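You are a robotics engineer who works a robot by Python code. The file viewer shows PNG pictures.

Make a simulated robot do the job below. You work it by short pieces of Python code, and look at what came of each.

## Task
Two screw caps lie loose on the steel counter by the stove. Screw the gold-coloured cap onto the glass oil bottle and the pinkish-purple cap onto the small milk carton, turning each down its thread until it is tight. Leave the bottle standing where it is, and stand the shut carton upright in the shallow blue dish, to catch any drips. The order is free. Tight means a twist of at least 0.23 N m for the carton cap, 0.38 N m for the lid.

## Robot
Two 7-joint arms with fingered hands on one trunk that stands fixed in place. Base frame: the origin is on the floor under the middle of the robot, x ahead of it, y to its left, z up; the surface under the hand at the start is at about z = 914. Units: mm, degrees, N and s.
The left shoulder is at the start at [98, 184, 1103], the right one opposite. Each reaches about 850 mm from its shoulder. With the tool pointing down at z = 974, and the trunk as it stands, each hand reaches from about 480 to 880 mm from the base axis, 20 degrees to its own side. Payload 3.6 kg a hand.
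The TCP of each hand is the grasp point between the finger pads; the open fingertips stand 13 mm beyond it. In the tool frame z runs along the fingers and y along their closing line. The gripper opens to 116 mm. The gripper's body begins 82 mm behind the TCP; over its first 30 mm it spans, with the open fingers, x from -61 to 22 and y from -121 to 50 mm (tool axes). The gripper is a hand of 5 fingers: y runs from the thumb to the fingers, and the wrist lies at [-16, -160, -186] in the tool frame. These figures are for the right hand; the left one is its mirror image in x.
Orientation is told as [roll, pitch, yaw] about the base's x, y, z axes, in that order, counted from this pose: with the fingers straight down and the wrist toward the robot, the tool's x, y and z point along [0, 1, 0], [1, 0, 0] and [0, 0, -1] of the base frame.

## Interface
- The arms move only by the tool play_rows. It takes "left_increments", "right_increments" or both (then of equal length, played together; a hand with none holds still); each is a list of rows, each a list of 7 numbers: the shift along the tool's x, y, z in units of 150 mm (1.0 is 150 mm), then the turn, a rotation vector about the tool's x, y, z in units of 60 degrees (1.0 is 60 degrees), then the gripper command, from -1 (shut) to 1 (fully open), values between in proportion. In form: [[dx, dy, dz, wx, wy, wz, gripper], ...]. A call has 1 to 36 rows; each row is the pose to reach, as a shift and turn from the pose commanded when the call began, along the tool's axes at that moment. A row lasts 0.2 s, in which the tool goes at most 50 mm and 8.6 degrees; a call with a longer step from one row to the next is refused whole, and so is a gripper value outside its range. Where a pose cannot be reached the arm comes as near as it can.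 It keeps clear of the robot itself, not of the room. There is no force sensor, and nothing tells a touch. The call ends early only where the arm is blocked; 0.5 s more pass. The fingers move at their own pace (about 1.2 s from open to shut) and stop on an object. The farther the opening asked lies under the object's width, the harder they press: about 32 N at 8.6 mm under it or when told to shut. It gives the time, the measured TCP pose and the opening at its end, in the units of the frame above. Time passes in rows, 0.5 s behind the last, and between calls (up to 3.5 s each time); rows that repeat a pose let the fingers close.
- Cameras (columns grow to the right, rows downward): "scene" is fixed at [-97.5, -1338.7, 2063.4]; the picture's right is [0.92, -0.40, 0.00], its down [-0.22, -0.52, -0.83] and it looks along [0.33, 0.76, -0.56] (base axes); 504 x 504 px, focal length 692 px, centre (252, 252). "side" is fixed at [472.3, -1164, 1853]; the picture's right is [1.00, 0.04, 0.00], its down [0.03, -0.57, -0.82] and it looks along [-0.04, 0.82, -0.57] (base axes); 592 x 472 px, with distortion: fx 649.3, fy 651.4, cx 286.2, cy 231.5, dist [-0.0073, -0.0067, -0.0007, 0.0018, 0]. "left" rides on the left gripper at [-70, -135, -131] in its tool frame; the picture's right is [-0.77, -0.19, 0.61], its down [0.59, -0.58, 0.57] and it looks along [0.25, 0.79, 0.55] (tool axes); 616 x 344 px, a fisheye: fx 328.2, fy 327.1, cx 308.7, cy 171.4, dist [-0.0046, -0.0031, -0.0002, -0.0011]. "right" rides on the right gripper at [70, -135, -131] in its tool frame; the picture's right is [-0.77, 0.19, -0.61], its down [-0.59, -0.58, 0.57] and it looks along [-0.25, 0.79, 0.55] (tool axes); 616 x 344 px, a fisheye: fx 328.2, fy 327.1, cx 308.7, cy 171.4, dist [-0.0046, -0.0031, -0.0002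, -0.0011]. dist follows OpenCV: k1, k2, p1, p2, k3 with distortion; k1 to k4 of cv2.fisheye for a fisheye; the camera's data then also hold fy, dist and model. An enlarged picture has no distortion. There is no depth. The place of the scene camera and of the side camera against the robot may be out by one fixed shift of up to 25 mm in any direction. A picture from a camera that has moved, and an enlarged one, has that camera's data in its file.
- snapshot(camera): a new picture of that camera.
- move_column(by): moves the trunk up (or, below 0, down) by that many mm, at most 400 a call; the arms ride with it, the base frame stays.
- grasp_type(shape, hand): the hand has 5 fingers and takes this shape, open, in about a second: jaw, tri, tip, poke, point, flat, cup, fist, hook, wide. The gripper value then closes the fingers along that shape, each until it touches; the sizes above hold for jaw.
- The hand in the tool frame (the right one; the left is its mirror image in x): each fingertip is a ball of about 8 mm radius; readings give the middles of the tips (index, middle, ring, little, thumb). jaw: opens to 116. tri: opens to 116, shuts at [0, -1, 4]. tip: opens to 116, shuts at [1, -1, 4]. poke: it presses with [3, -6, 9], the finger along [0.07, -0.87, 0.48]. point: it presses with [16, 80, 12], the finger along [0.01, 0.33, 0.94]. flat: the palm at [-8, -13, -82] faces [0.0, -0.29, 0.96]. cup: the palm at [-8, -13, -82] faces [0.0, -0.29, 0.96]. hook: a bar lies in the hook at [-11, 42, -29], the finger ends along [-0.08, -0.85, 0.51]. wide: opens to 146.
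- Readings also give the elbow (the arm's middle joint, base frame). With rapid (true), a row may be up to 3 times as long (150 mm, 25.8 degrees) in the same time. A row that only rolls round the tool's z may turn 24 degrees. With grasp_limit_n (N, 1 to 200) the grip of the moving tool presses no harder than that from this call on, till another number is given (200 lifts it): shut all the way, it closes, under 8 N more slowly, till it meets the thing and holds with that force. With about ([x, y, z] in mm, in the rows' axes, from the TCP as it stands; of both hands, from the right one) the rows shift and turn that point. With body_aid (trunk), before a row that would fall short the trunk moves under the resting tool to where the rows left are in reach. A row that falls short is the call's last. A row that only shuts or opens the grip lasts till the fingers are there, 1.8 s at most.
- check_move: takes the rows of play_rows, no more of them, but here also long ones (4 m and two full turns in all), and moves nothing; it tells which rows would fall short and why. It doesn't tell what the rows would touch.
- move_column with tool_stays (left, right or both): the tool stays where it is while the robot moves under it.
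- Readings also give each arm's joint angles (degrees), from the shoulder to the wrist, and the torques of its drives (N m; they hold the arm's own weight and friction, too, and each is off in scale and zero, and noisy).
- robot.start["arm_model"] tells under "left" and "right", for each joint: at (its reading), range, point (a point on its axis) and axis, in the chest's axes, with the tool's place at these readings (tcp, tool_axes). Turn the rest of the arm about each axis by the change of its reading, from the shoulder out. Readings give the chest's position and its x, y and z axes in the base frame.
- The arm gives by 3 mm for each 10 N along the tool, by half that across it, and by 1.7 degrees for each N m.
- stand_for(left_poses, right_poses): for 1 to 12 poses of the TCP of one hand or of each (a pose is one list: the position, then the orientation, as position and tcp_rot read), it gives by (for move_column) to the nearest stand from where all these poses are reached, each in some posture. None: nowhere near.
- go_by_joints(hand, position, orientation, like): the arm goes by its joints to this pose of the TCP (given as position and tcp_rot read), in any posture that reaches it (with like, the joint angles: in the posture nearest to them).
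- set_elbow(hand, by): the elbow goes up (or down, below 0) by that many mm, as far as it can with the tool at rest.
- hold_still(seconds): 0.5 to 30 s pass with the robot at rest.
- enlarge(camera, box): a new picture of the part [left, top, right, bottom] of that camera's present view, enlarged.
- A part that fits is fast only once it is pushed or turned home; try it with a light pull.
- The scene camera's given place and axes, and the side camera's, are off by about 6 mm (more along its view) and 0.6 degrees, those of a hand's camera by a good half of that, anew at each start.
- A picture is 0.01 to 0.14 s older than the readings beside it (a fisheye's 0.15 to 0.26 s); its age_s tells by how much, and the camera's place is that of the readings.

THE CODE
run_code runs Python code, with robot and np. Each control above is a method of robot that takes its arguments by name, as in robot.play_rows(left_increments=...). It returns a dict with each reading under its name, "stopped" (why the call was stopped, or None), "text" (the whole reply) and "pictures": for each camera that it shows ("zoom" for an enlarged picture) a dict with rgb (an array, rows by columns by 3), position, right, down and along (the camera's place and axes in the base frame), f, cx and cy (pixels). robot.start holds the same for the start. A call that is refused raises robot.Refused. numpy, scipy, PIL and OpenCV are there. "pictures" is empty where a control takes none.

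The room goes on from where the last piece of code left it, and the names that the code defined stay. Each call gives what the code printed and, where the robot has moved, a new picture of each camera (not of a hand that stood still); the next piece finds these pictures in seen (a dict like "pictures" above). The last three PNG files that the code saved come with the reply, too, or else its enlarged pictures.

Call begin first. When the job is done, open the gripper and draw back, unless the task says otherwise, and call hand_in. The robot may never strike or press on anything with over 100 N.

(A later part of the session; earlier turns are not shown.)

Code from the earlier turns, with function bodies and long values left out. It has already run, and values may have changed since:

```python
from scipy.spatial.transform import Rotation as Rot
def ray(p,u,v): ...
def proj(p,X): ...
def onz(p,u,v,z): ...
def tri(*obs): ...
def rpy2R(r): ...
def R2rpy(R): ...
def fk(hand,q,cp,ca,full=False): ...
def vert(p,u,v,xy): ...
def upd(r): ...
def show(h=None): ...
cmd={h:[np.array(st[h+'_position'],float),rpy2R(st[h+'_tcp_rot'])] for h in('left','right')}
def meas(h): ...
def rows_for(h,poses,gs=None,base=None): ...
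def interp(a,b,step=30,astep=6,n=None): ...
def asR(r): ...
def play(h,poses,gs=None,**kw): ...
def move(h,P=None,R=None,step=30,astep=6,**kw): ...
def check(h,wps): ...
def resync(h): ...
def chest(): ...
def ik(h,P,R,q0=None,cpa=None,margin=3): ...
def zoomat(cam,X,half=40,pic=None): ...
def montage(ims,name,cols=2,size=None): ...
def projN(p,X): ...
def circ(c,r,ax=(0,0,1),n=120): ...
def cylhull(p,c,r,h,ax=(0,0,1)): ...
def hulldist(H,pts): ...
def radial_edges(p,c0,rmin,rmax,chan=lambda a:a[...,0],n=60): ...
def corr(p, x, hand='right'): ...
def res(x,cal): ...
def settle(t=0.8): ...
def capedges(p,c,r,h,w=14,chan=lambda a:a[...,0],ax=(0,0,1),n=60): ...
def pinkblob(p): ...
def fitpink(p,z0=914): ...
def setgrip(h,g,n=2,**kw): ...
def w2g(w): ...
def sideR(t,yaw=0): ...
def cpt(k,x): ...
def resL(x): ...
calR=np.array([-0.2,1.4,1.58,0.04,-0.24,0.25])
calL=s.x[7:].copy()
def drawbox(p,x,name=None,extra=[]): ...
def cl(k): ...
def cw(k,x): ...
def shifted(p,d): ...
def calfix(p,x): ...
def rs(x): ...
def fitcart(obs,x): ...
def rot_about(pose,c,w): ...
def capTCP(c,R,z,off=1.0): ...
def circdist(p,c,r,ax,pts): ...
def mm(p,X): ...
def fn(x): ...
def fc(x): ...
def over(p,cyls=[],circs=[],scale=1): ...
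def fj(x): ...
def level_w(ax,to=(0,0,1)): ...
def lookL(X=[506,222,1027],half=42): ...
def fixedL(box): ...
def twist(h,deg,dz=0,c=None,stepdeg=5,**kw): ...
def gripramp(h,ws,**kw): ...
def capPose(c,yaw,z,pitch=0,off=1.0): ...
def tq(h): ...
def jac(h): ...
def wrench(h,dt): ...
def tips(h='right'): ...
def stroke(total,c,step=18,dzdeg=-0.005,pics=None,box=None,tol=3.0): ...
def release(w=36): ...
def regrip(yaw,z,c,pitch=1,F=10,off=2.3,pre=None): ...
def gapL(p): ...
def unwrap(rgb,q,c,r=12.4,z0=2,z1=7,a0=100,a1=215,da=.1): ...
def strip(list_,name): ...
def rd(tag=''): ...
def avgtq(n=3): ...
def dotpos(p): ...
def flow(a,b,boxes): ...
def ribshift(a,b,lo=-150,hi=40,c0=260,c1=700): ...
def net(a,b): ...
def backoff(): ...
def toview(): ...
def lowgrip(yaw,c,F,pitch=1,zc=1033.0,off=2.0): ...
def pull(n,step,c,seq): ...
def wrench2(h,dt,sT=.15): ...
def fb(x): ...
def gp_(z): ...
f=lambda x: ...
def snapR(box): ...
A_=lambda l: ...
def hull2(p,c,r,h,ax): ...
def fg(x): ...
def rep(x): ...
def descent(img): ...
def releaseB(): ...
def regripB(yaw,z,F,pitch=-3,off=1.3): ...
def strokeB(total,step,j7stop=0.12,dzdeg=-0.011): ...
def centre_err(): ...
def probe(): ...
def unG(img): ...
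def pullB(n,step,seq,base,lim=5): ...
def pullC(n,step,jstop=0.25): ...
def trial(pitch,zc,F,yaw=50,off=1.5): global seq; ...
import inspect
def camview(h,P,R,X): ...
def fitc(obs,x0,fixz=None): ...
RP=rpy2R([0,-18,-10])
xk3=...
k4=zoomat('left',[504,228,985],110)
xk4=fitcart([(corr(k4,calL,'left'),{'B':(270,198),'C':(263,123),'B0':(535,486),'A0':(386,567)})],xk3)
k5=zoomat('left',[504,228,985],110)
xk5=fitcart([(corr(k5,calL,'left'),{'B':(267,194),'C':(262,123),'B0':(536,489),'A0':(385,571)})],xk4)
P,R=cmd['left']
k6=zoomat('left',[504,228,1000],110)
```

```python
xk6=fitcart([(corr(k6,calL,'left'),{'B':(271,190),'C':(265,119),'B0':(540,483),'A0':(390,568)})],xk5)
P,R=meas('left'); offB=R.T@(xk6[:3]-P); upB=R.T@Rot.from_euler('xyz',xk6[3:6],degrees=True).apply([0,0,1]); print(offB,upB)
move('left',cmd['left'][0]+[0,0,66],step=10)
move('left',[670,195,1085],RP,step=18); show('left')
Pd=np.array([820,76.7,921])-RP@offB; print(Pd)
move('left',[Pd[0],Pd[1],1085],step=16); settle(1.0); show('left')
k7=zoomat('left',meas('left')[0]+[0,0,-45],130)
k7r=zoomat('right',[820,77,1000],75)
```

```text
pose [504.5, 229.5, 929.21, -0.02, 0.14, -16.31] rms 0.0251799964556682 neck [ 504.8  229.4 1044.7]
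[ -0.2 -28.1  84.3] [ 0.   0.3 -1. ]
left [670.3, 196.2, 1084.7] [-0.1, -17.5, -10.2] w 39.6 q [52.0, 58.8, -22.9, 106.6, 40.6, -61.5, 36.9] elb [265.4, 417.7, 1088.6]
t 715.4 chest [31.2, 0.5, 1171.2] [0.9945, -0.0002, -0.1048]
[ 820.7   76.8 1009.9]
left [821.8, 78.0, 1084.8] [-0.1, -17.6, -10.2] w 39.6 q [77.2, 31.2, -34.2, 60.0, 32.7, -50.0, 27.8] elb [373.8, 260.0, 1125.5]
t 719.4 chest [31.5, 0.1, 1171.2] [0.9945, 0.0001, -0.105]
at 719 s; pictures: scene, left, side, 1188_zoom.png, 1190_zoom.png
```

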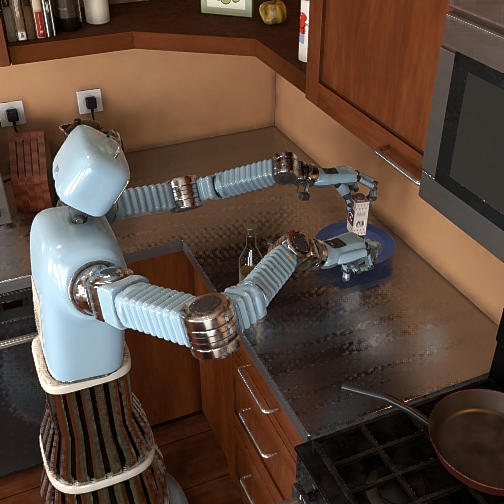

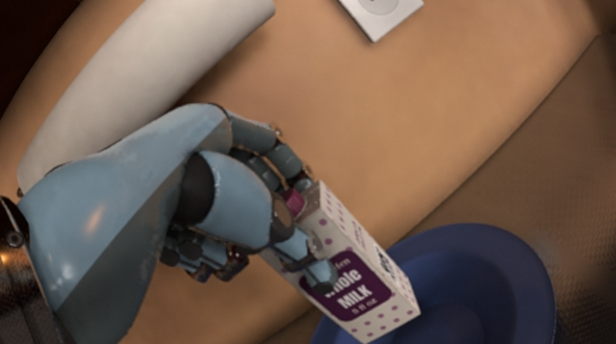

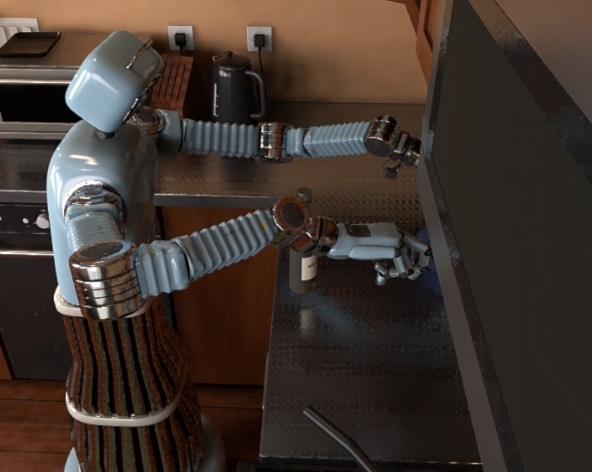

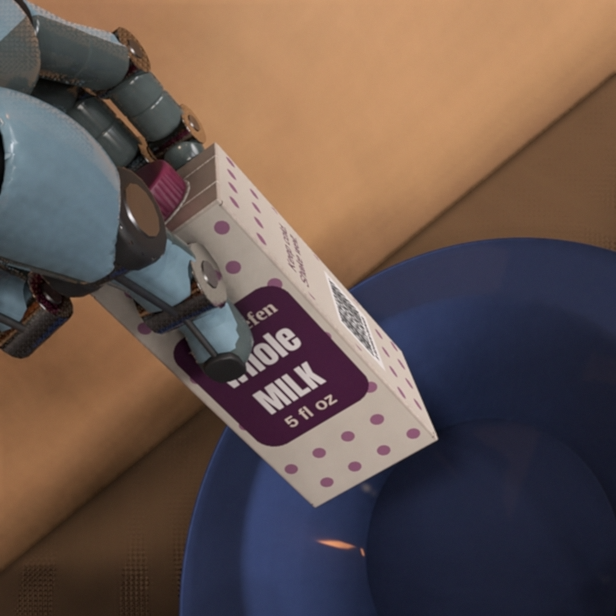

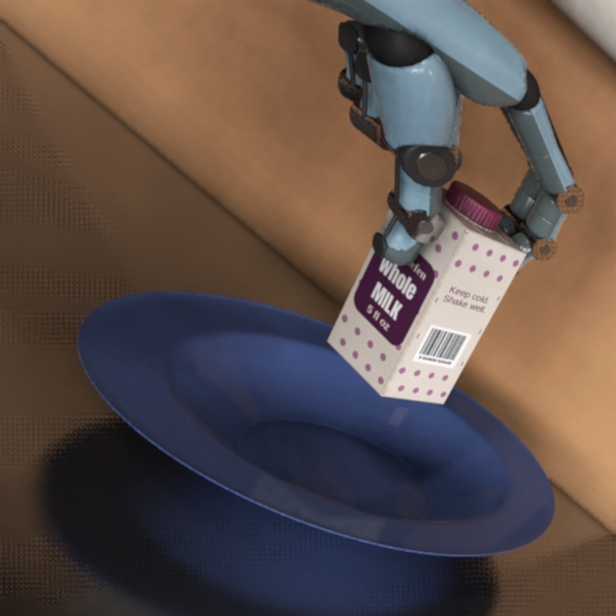

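```python
xi=np.r_[820,77,995,0,0,-10.]
xk7=fitcart([(corr(k7,calL,'left'),{'B':(219,200),'C':(216,143),'B0':(439,439),'A0':(316,506)})],xi)
xk7r=fitcart([(corr(k7r,calR,'right'),{'B':(467,226),'C':(525,255),'B0':(382,396),'A0':(328,341),'C0':(444,404)})],xi)
move('left',[819.5,76.3,1050],step=10); show('left')
move('left',[819.5,76.3,1020],step=6); settle(1.0); show('left')
k8=zoomat('left',meas('left')[0]+[0,0,-55],130)
k8r=zoomat('right',[820,77,970],75)
im=over(corr(k8,calL,'left'),circs=[((820,76.7,920.5),48.7),((820,76.7,958),114.7)]); im.save('ov.png')
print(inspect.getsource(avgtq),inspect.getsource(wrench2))
```

```text
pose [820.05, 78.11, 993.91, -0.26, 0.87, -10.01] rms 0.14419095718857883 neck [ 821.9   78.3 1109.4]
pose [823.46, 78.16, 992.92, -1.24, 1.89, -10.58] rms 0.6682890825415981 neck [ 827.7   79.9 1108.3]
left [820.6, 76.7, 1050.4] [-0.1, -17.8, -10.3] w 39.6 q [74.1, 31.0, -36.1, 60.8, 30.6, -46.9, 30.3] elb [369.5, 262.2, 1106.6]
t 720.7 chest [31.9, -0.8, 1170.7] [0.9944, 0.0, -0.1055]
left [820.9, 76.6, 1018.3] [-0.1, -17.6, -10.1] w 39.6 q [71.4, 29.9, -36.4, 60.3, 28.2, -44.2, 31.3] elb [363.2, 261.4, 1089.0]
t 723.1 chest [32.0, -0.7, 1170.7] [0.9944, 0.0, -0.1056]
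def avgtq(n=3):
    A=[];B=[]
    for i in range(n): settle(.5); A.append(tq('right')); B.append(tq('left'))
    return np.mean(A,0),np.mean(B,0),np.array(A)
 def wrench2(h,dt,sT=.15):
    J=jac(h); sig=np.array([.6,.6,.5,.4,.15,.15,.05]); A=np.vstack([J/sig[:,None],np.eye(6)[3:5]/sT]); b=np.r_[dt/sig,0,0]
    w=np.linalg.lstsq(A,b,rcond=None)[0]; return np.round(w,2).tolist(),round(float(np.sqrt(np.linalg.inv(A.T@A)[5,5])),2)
at 723 s; pictures: scene, left, side, ov.png
```

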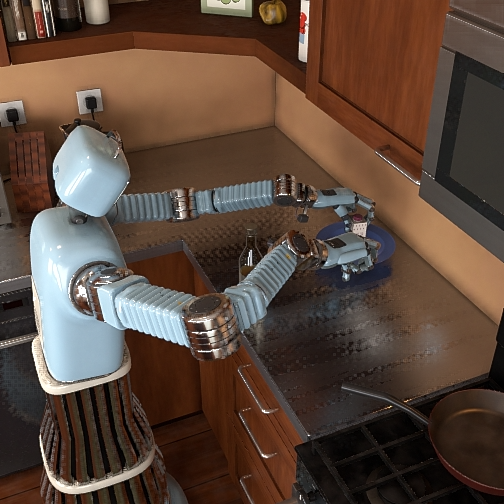

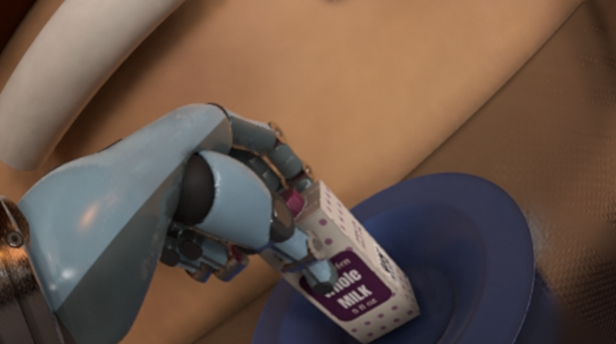

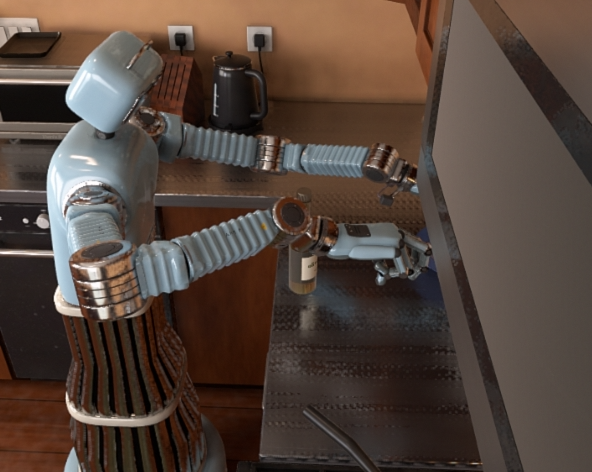

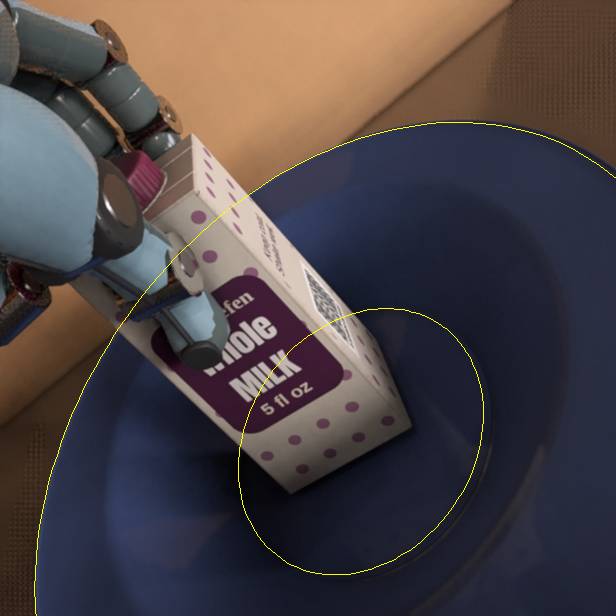

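```python
move('left',[819,76.3,1018],[0,-18.8,-10],step=2)
_,b0,_=avgtq(2); show('left')
for zc in np.arange(1016.5,1005,-1.5):
    move('left',[819,76.3,zc],step=2); _,b,_=avgtq(2)
    w=wrench2('left',b-b0); P,R=meas('left')
    print(zc,np.round(P,1),np.round(R2rpy(R),1),w[0])
    if w[0][2]<-4 or P[2]-zc>1.2: break
k9=zoomat('left',meas('left')[0]+[0,0,-55],130)
k9r=zoomat('right',[820,77,970],60)
```

```text
left [819.1, 76.9, 1017.5] [-0.1, -18.5, -10.1] w 39.6 q [70.6, 29.9, -36.2, 61.0, 27.0, -43.4, 32.2] elb [362.3, 263.1, 1085.8]
t 724.7 chest [32.0, -0.7, 1170.7] [0.9944, 0.0, -0.1056]
1016.5 [ 820.7   78.2 1014.7] [ -0.1 -18.5 -10.1] [-0.23, -0.13, 0.0, 0.02, -0.01, 0.03]
1015.0 [ 820.2   77.1 1013.8] [ -0.1 -18.5 -10.1] [0.39, -0.34, -0.25, 0.03, 0.0, 0.02]
1013.5 [ 819.9   77.9 1012.7] [ -0.1 -18.5 -10.1] [0.0, -0.1, -0.11, -0.01, -0.01, 0.03]
1012.0 [ 820.4   77.4 1012.1] [ -0.1 -18.5 -10.1] [-0.11, -0.31, -0.12, 0.03, -0.01, 0.05]
1010.5 [ 818.6   77.9 1010.8] [ -0.1 -18.5 -10.1] [0.16, -0.25, -0.19, 0.02, -0.0, 0.03]
1009.0 [ 820.    77.8 1009.6] [ -0.1 -18.6 -10.1] [-0.26, -0.04, -0.3, 0.01, -0.01, 0.04]
1007.5 [ 820.    77.5 1009.3] [ -0.1 -18.6 -10.1] [-0.03, -0.91, -2.37, 0.07, -0.03, 0.17]
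at 736 s; pictures: scene, left, side, 1225_zoom.png, 1227_zoom.png
```

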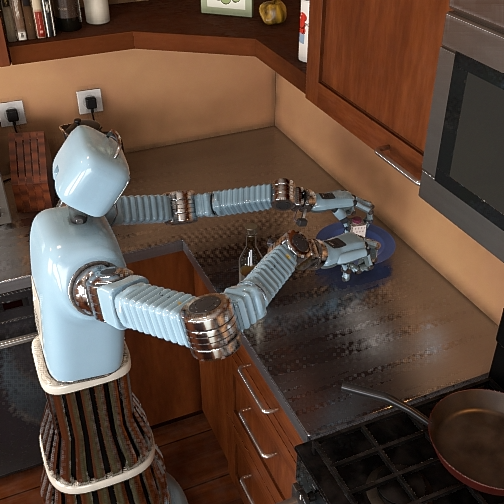

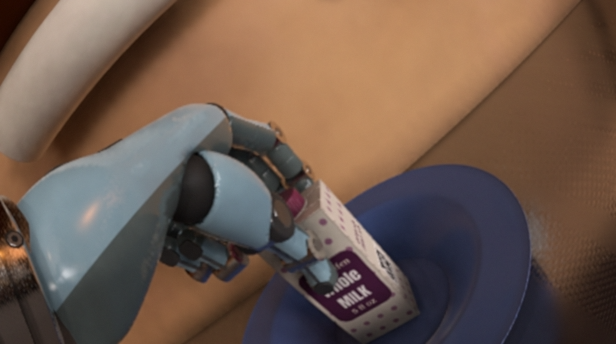

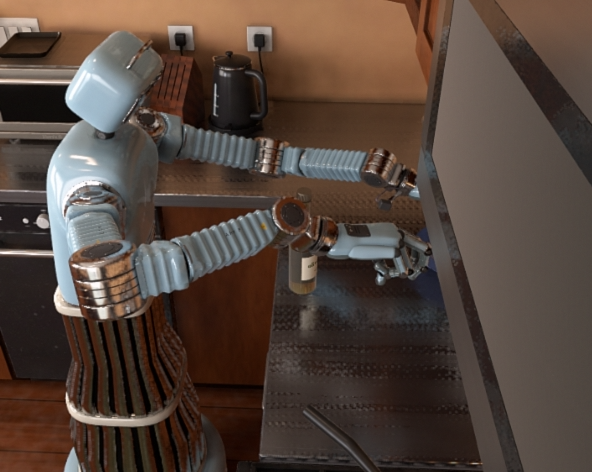

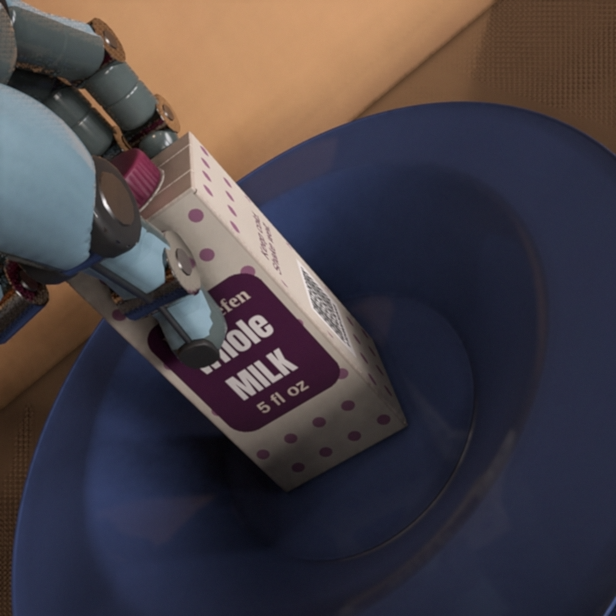

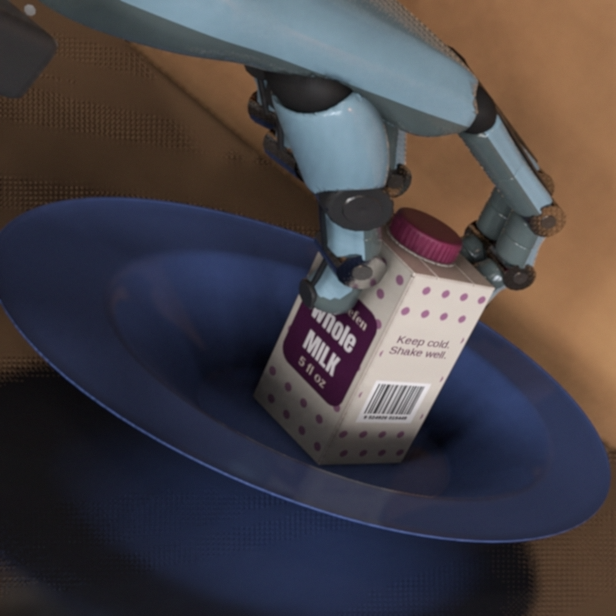

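```python
gripramp('left',[32,34,36,38,40,42,44,47,50,55,60,66,72,80,80]); settle(1.0); show('left')
k10=zoomat('left',meas('left')[0]+[0,0,-55],130)
k10r=zoomat('right',[820,77,970],60)
```

```text
left [820.0, 78.4, 1006.4] [-0.1, -18.6, -10.1] w 79.8 q [69.6, 29.6, -36.2, 60.8, 26.2, -42.5, 32.4] elb [363.6, 261.3, 1085.7]
t 742.0 chest [32.4, 0.7, 1169.6] [0.9945, 0.0001, -0.1052]
at 742 s; pictures: scene, left, side, 1232_zoom.png, 1234_zoom.png
```

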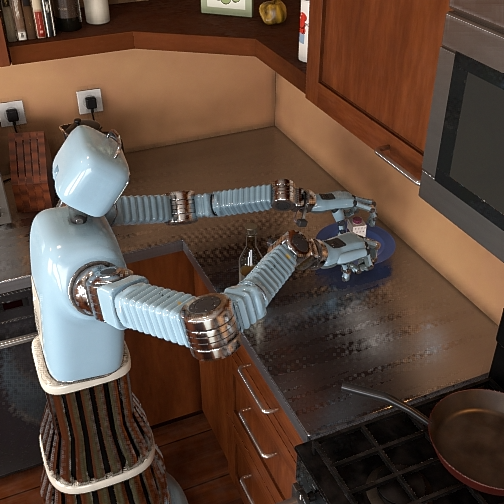

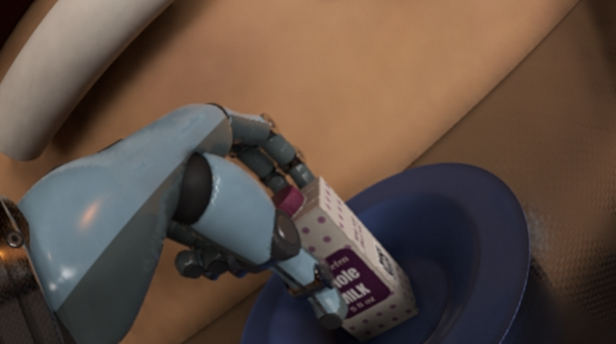

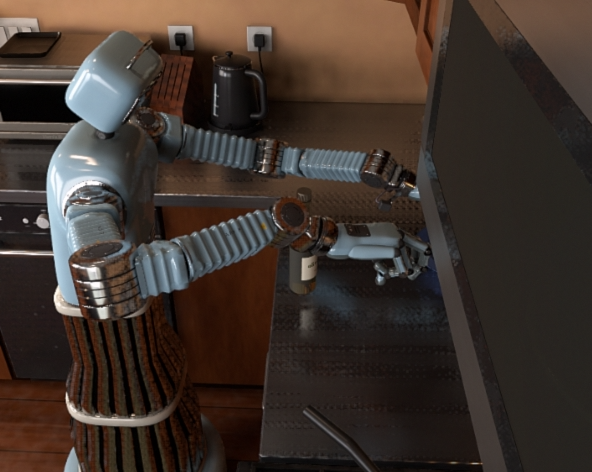

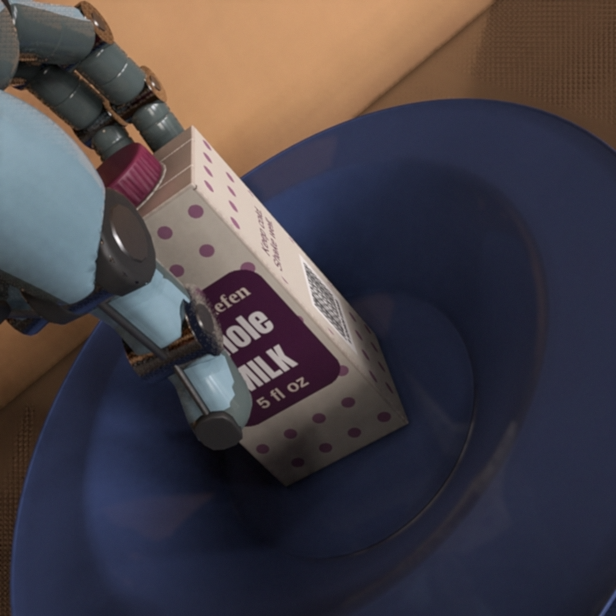

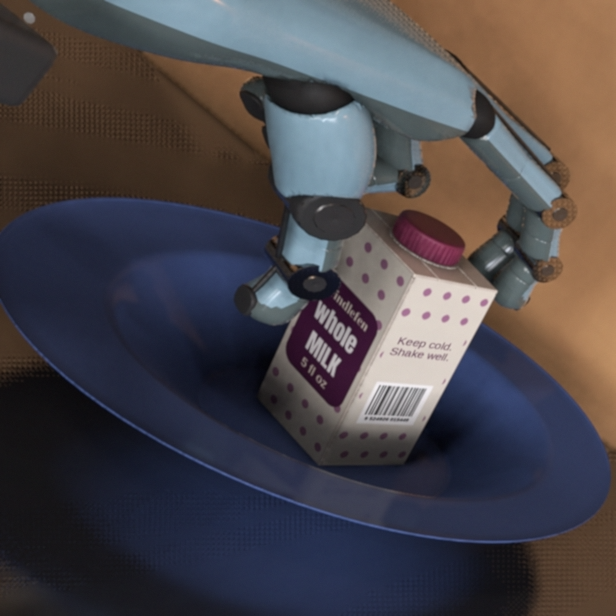

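```python
P,R=cmd['left']
move('left',[P[0],P[1],1085],step=10); show('left')
move('left',[690,170,1120],step=20); settle(0.8); show('left')
f1=zoomat('left',[820,77,985],70)
move('left',[580,260,1150],step=25)
gripramp('left',[116,116,116])
gripramp('right',[60,90,116,116])
move('right',[590,-270,1170],step=15); settle(0.8); show('left'); show('right')
f2=zoomat('right',[820,77,975],55)
f3=zoomat('scene',[640,30,1020],90)
```

```text
left [819.1, 77.4, 1084.7] [-0.2, -18.6, -10.1] w 79.8 q [76.3, 31.5, -34.1, 61.8, 31.6, -49.8, 29.0] elb [371.4, 264.5, 1123.2]
t 744.1 chest [32.6, 0.6, 1169.6] [0.9944, 0.0001, -0.1054]
left [689.9, 171.6, 1120.2] [-0.2, -18.7, -10.0] w 79.9 q [59.9, 55.4, -25.3, 102.2, 40.2, -64.3, 36.9] elb [296.7, 394.9, 1107.7]
t 747.1 chest [32.4, 0.8, 1169.9] [0.9945, -0.0001, -0.105]
left [581.3, 261.4, 1150.3] [-0.1, -18.8, -10.1] w 115.5 q [38.0, 77.3, -3.4, 120.3, 57.8, -62.1, 37.0] elb [179.1, 481.8, 1139.4]
t 754.8 chest [32.3, 0.9, 1169.9] [0.9945, 0.0, -0.1049]
right [588.2, -270.2, 1169.4] [0.0, -15.1, 10.0] w 115.7 q [101.0, 101.0, -81.6, 116.7, 70.0, -38.7, 46.8] elb [143.0, -474.6, 1286.9]
t 754.8 chest [32.3, 0.9, 1169.9] [0.9945, 0.0, -0.1049]
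at 755 s; pictures: scene, right, left, side, 1240_zoom.png, 1247_zoom.png, 1249_zoom.png
```

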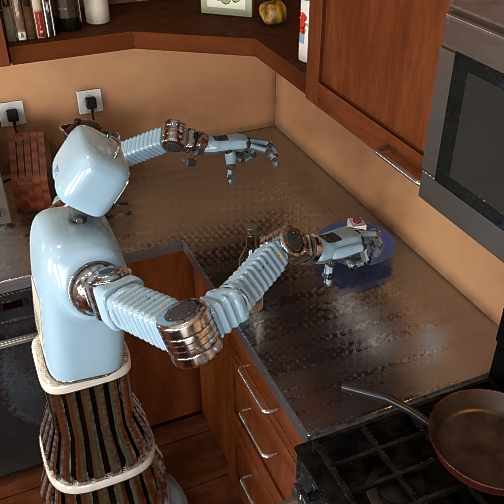

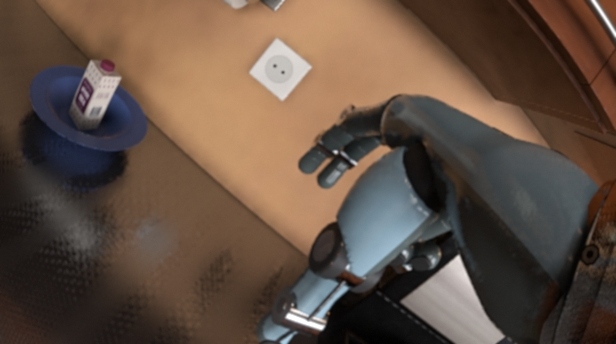

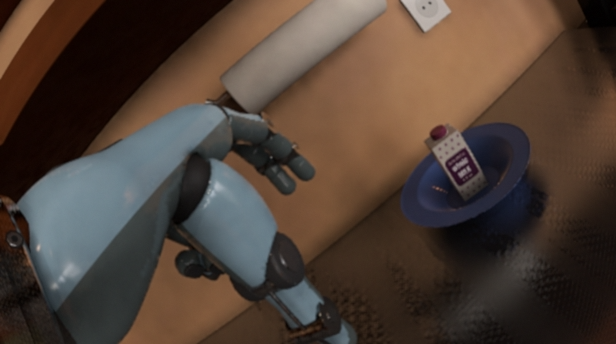

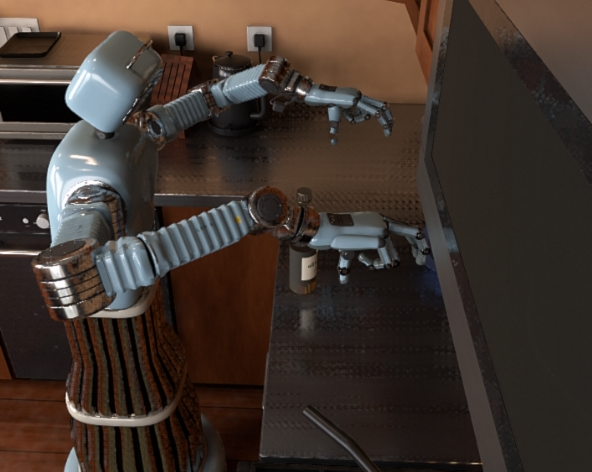

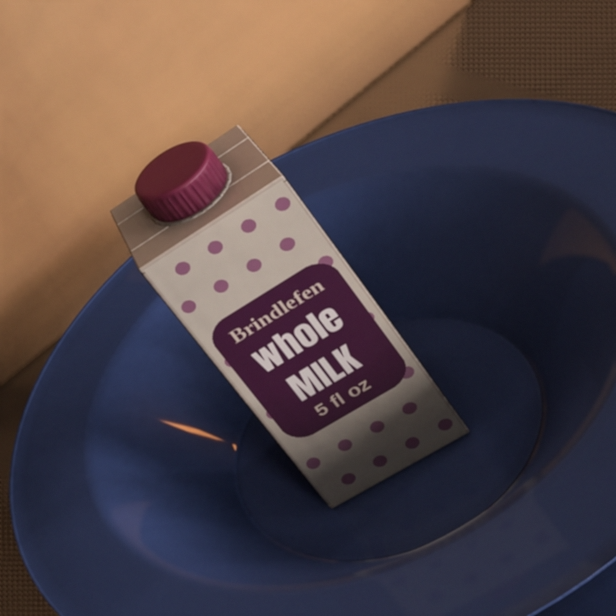

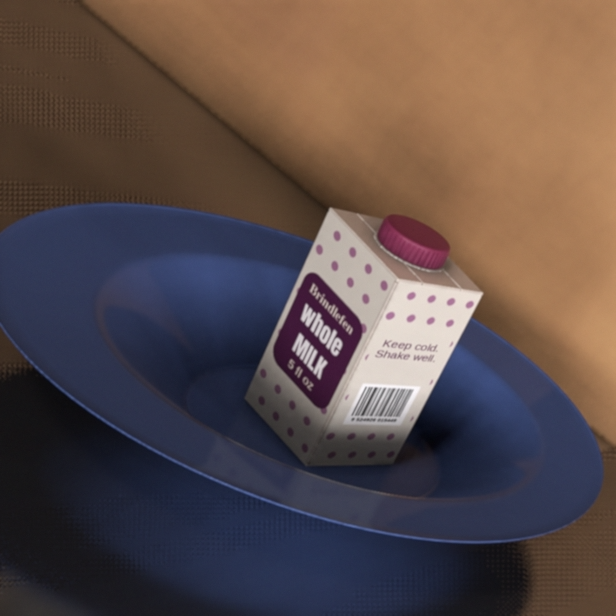

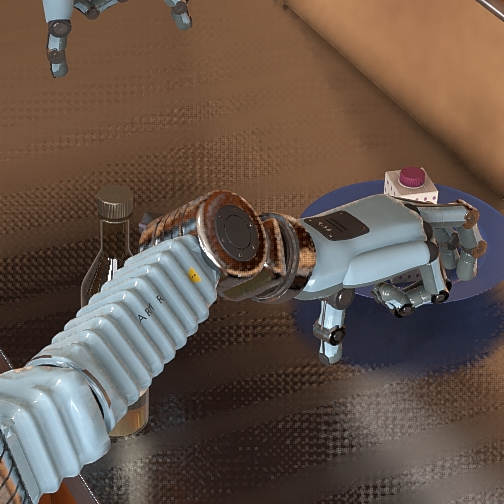

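```python
xf=fitcart([(corr(f1,calL,'left'),{'A':(141,271),'B':(283,176),'C':(239,125),'D':(110,210),'B0':(470,431),'A0':(333,508)})],np.r_[820,77,919,0,0,-10.])
r=upd(robot.move_column(by=90)); resync('left'); resync('right'); settle(2.0); show('left'); show('right')
g1=zoomat('scene',[640,30,1020],90)
g2=zoomat('side',[451,-24,1040],65)
g3=zoomat('left',[820,77,975],55)
```

```text
pose [819.45, 76.81, 921.08, -0.26, -0.64, -11.57] rms 0.22042584797294792 neck [ 818.3   77.6 1036.6]
left [579.8, 261.4, 1239.9] [-0.1, -18.9, -10.1] w 115.5 q [38.7, 72.4, -6.0, 117.1, 56.0, -63.7, 33.9] elb [178.9, 471.1, 1217.5]
t 758.4 chest [14.4, -0.8, 1263.0] [0.9988, 0.0, -0.0484]
right [588.4, -271.8, 1259.5] [0.0, -15.1, 9.9] w 115.7 q [64.9, 92.2, -42.3, 112.0, 69.3, -47.6, 40.5] elb [158.2, -478.4, 1332.7]
t 758.4 chest [14.4, -0.8, 1263.0] [0.9988, 0.0, -0.0484]
at 758 s; pictures: scene, right, left, side, 1254_zoom.png, 1256_zoom.png, 1258_zoom.png
```

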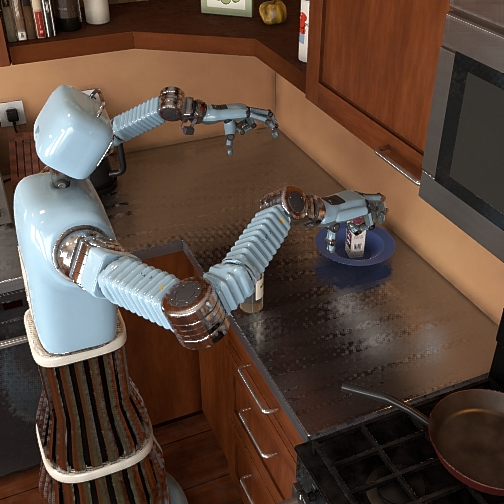

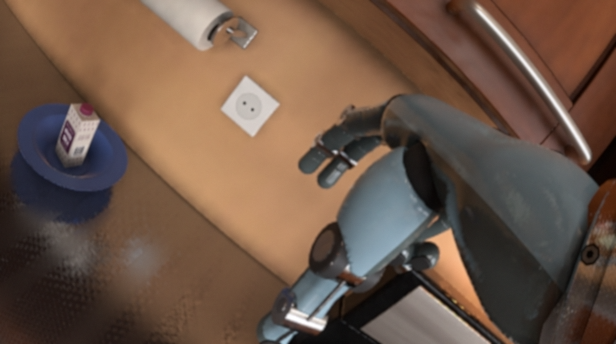

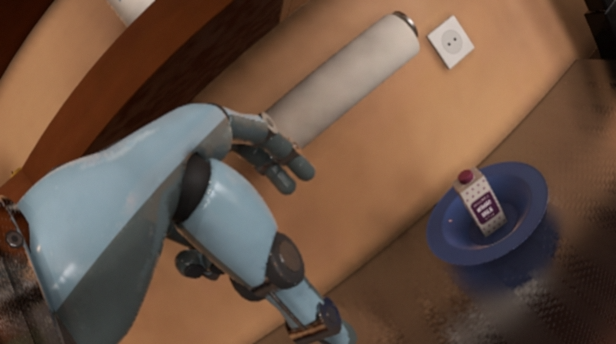

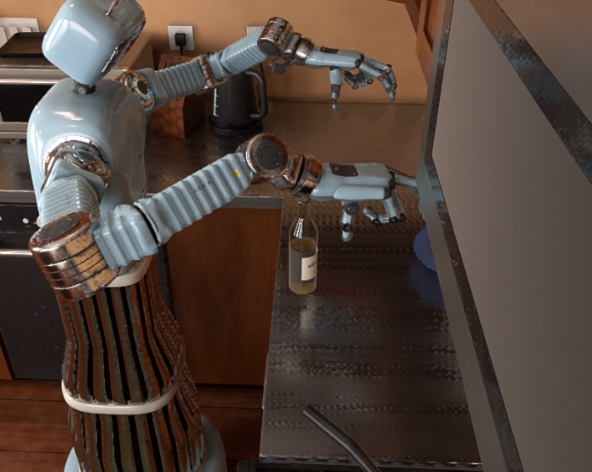

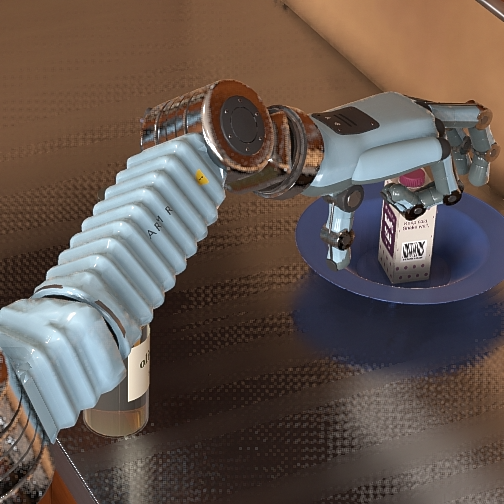

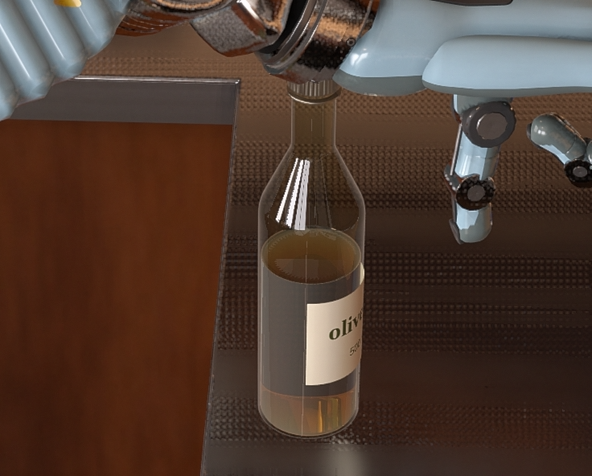

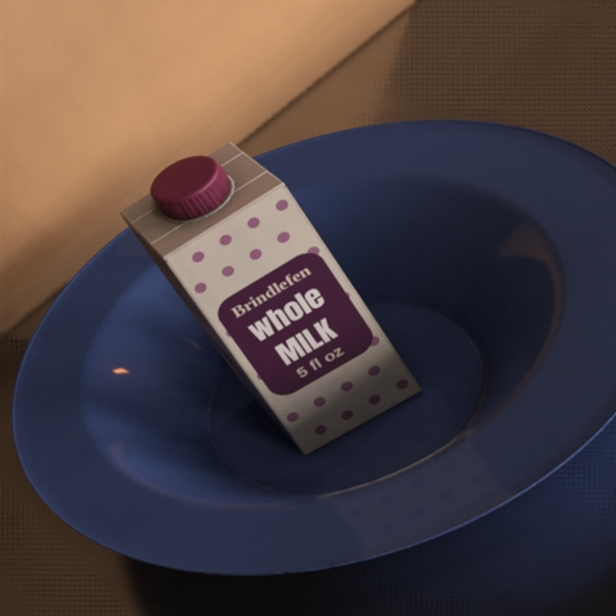

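Request:
hand_in()

```text
Handed in.
```

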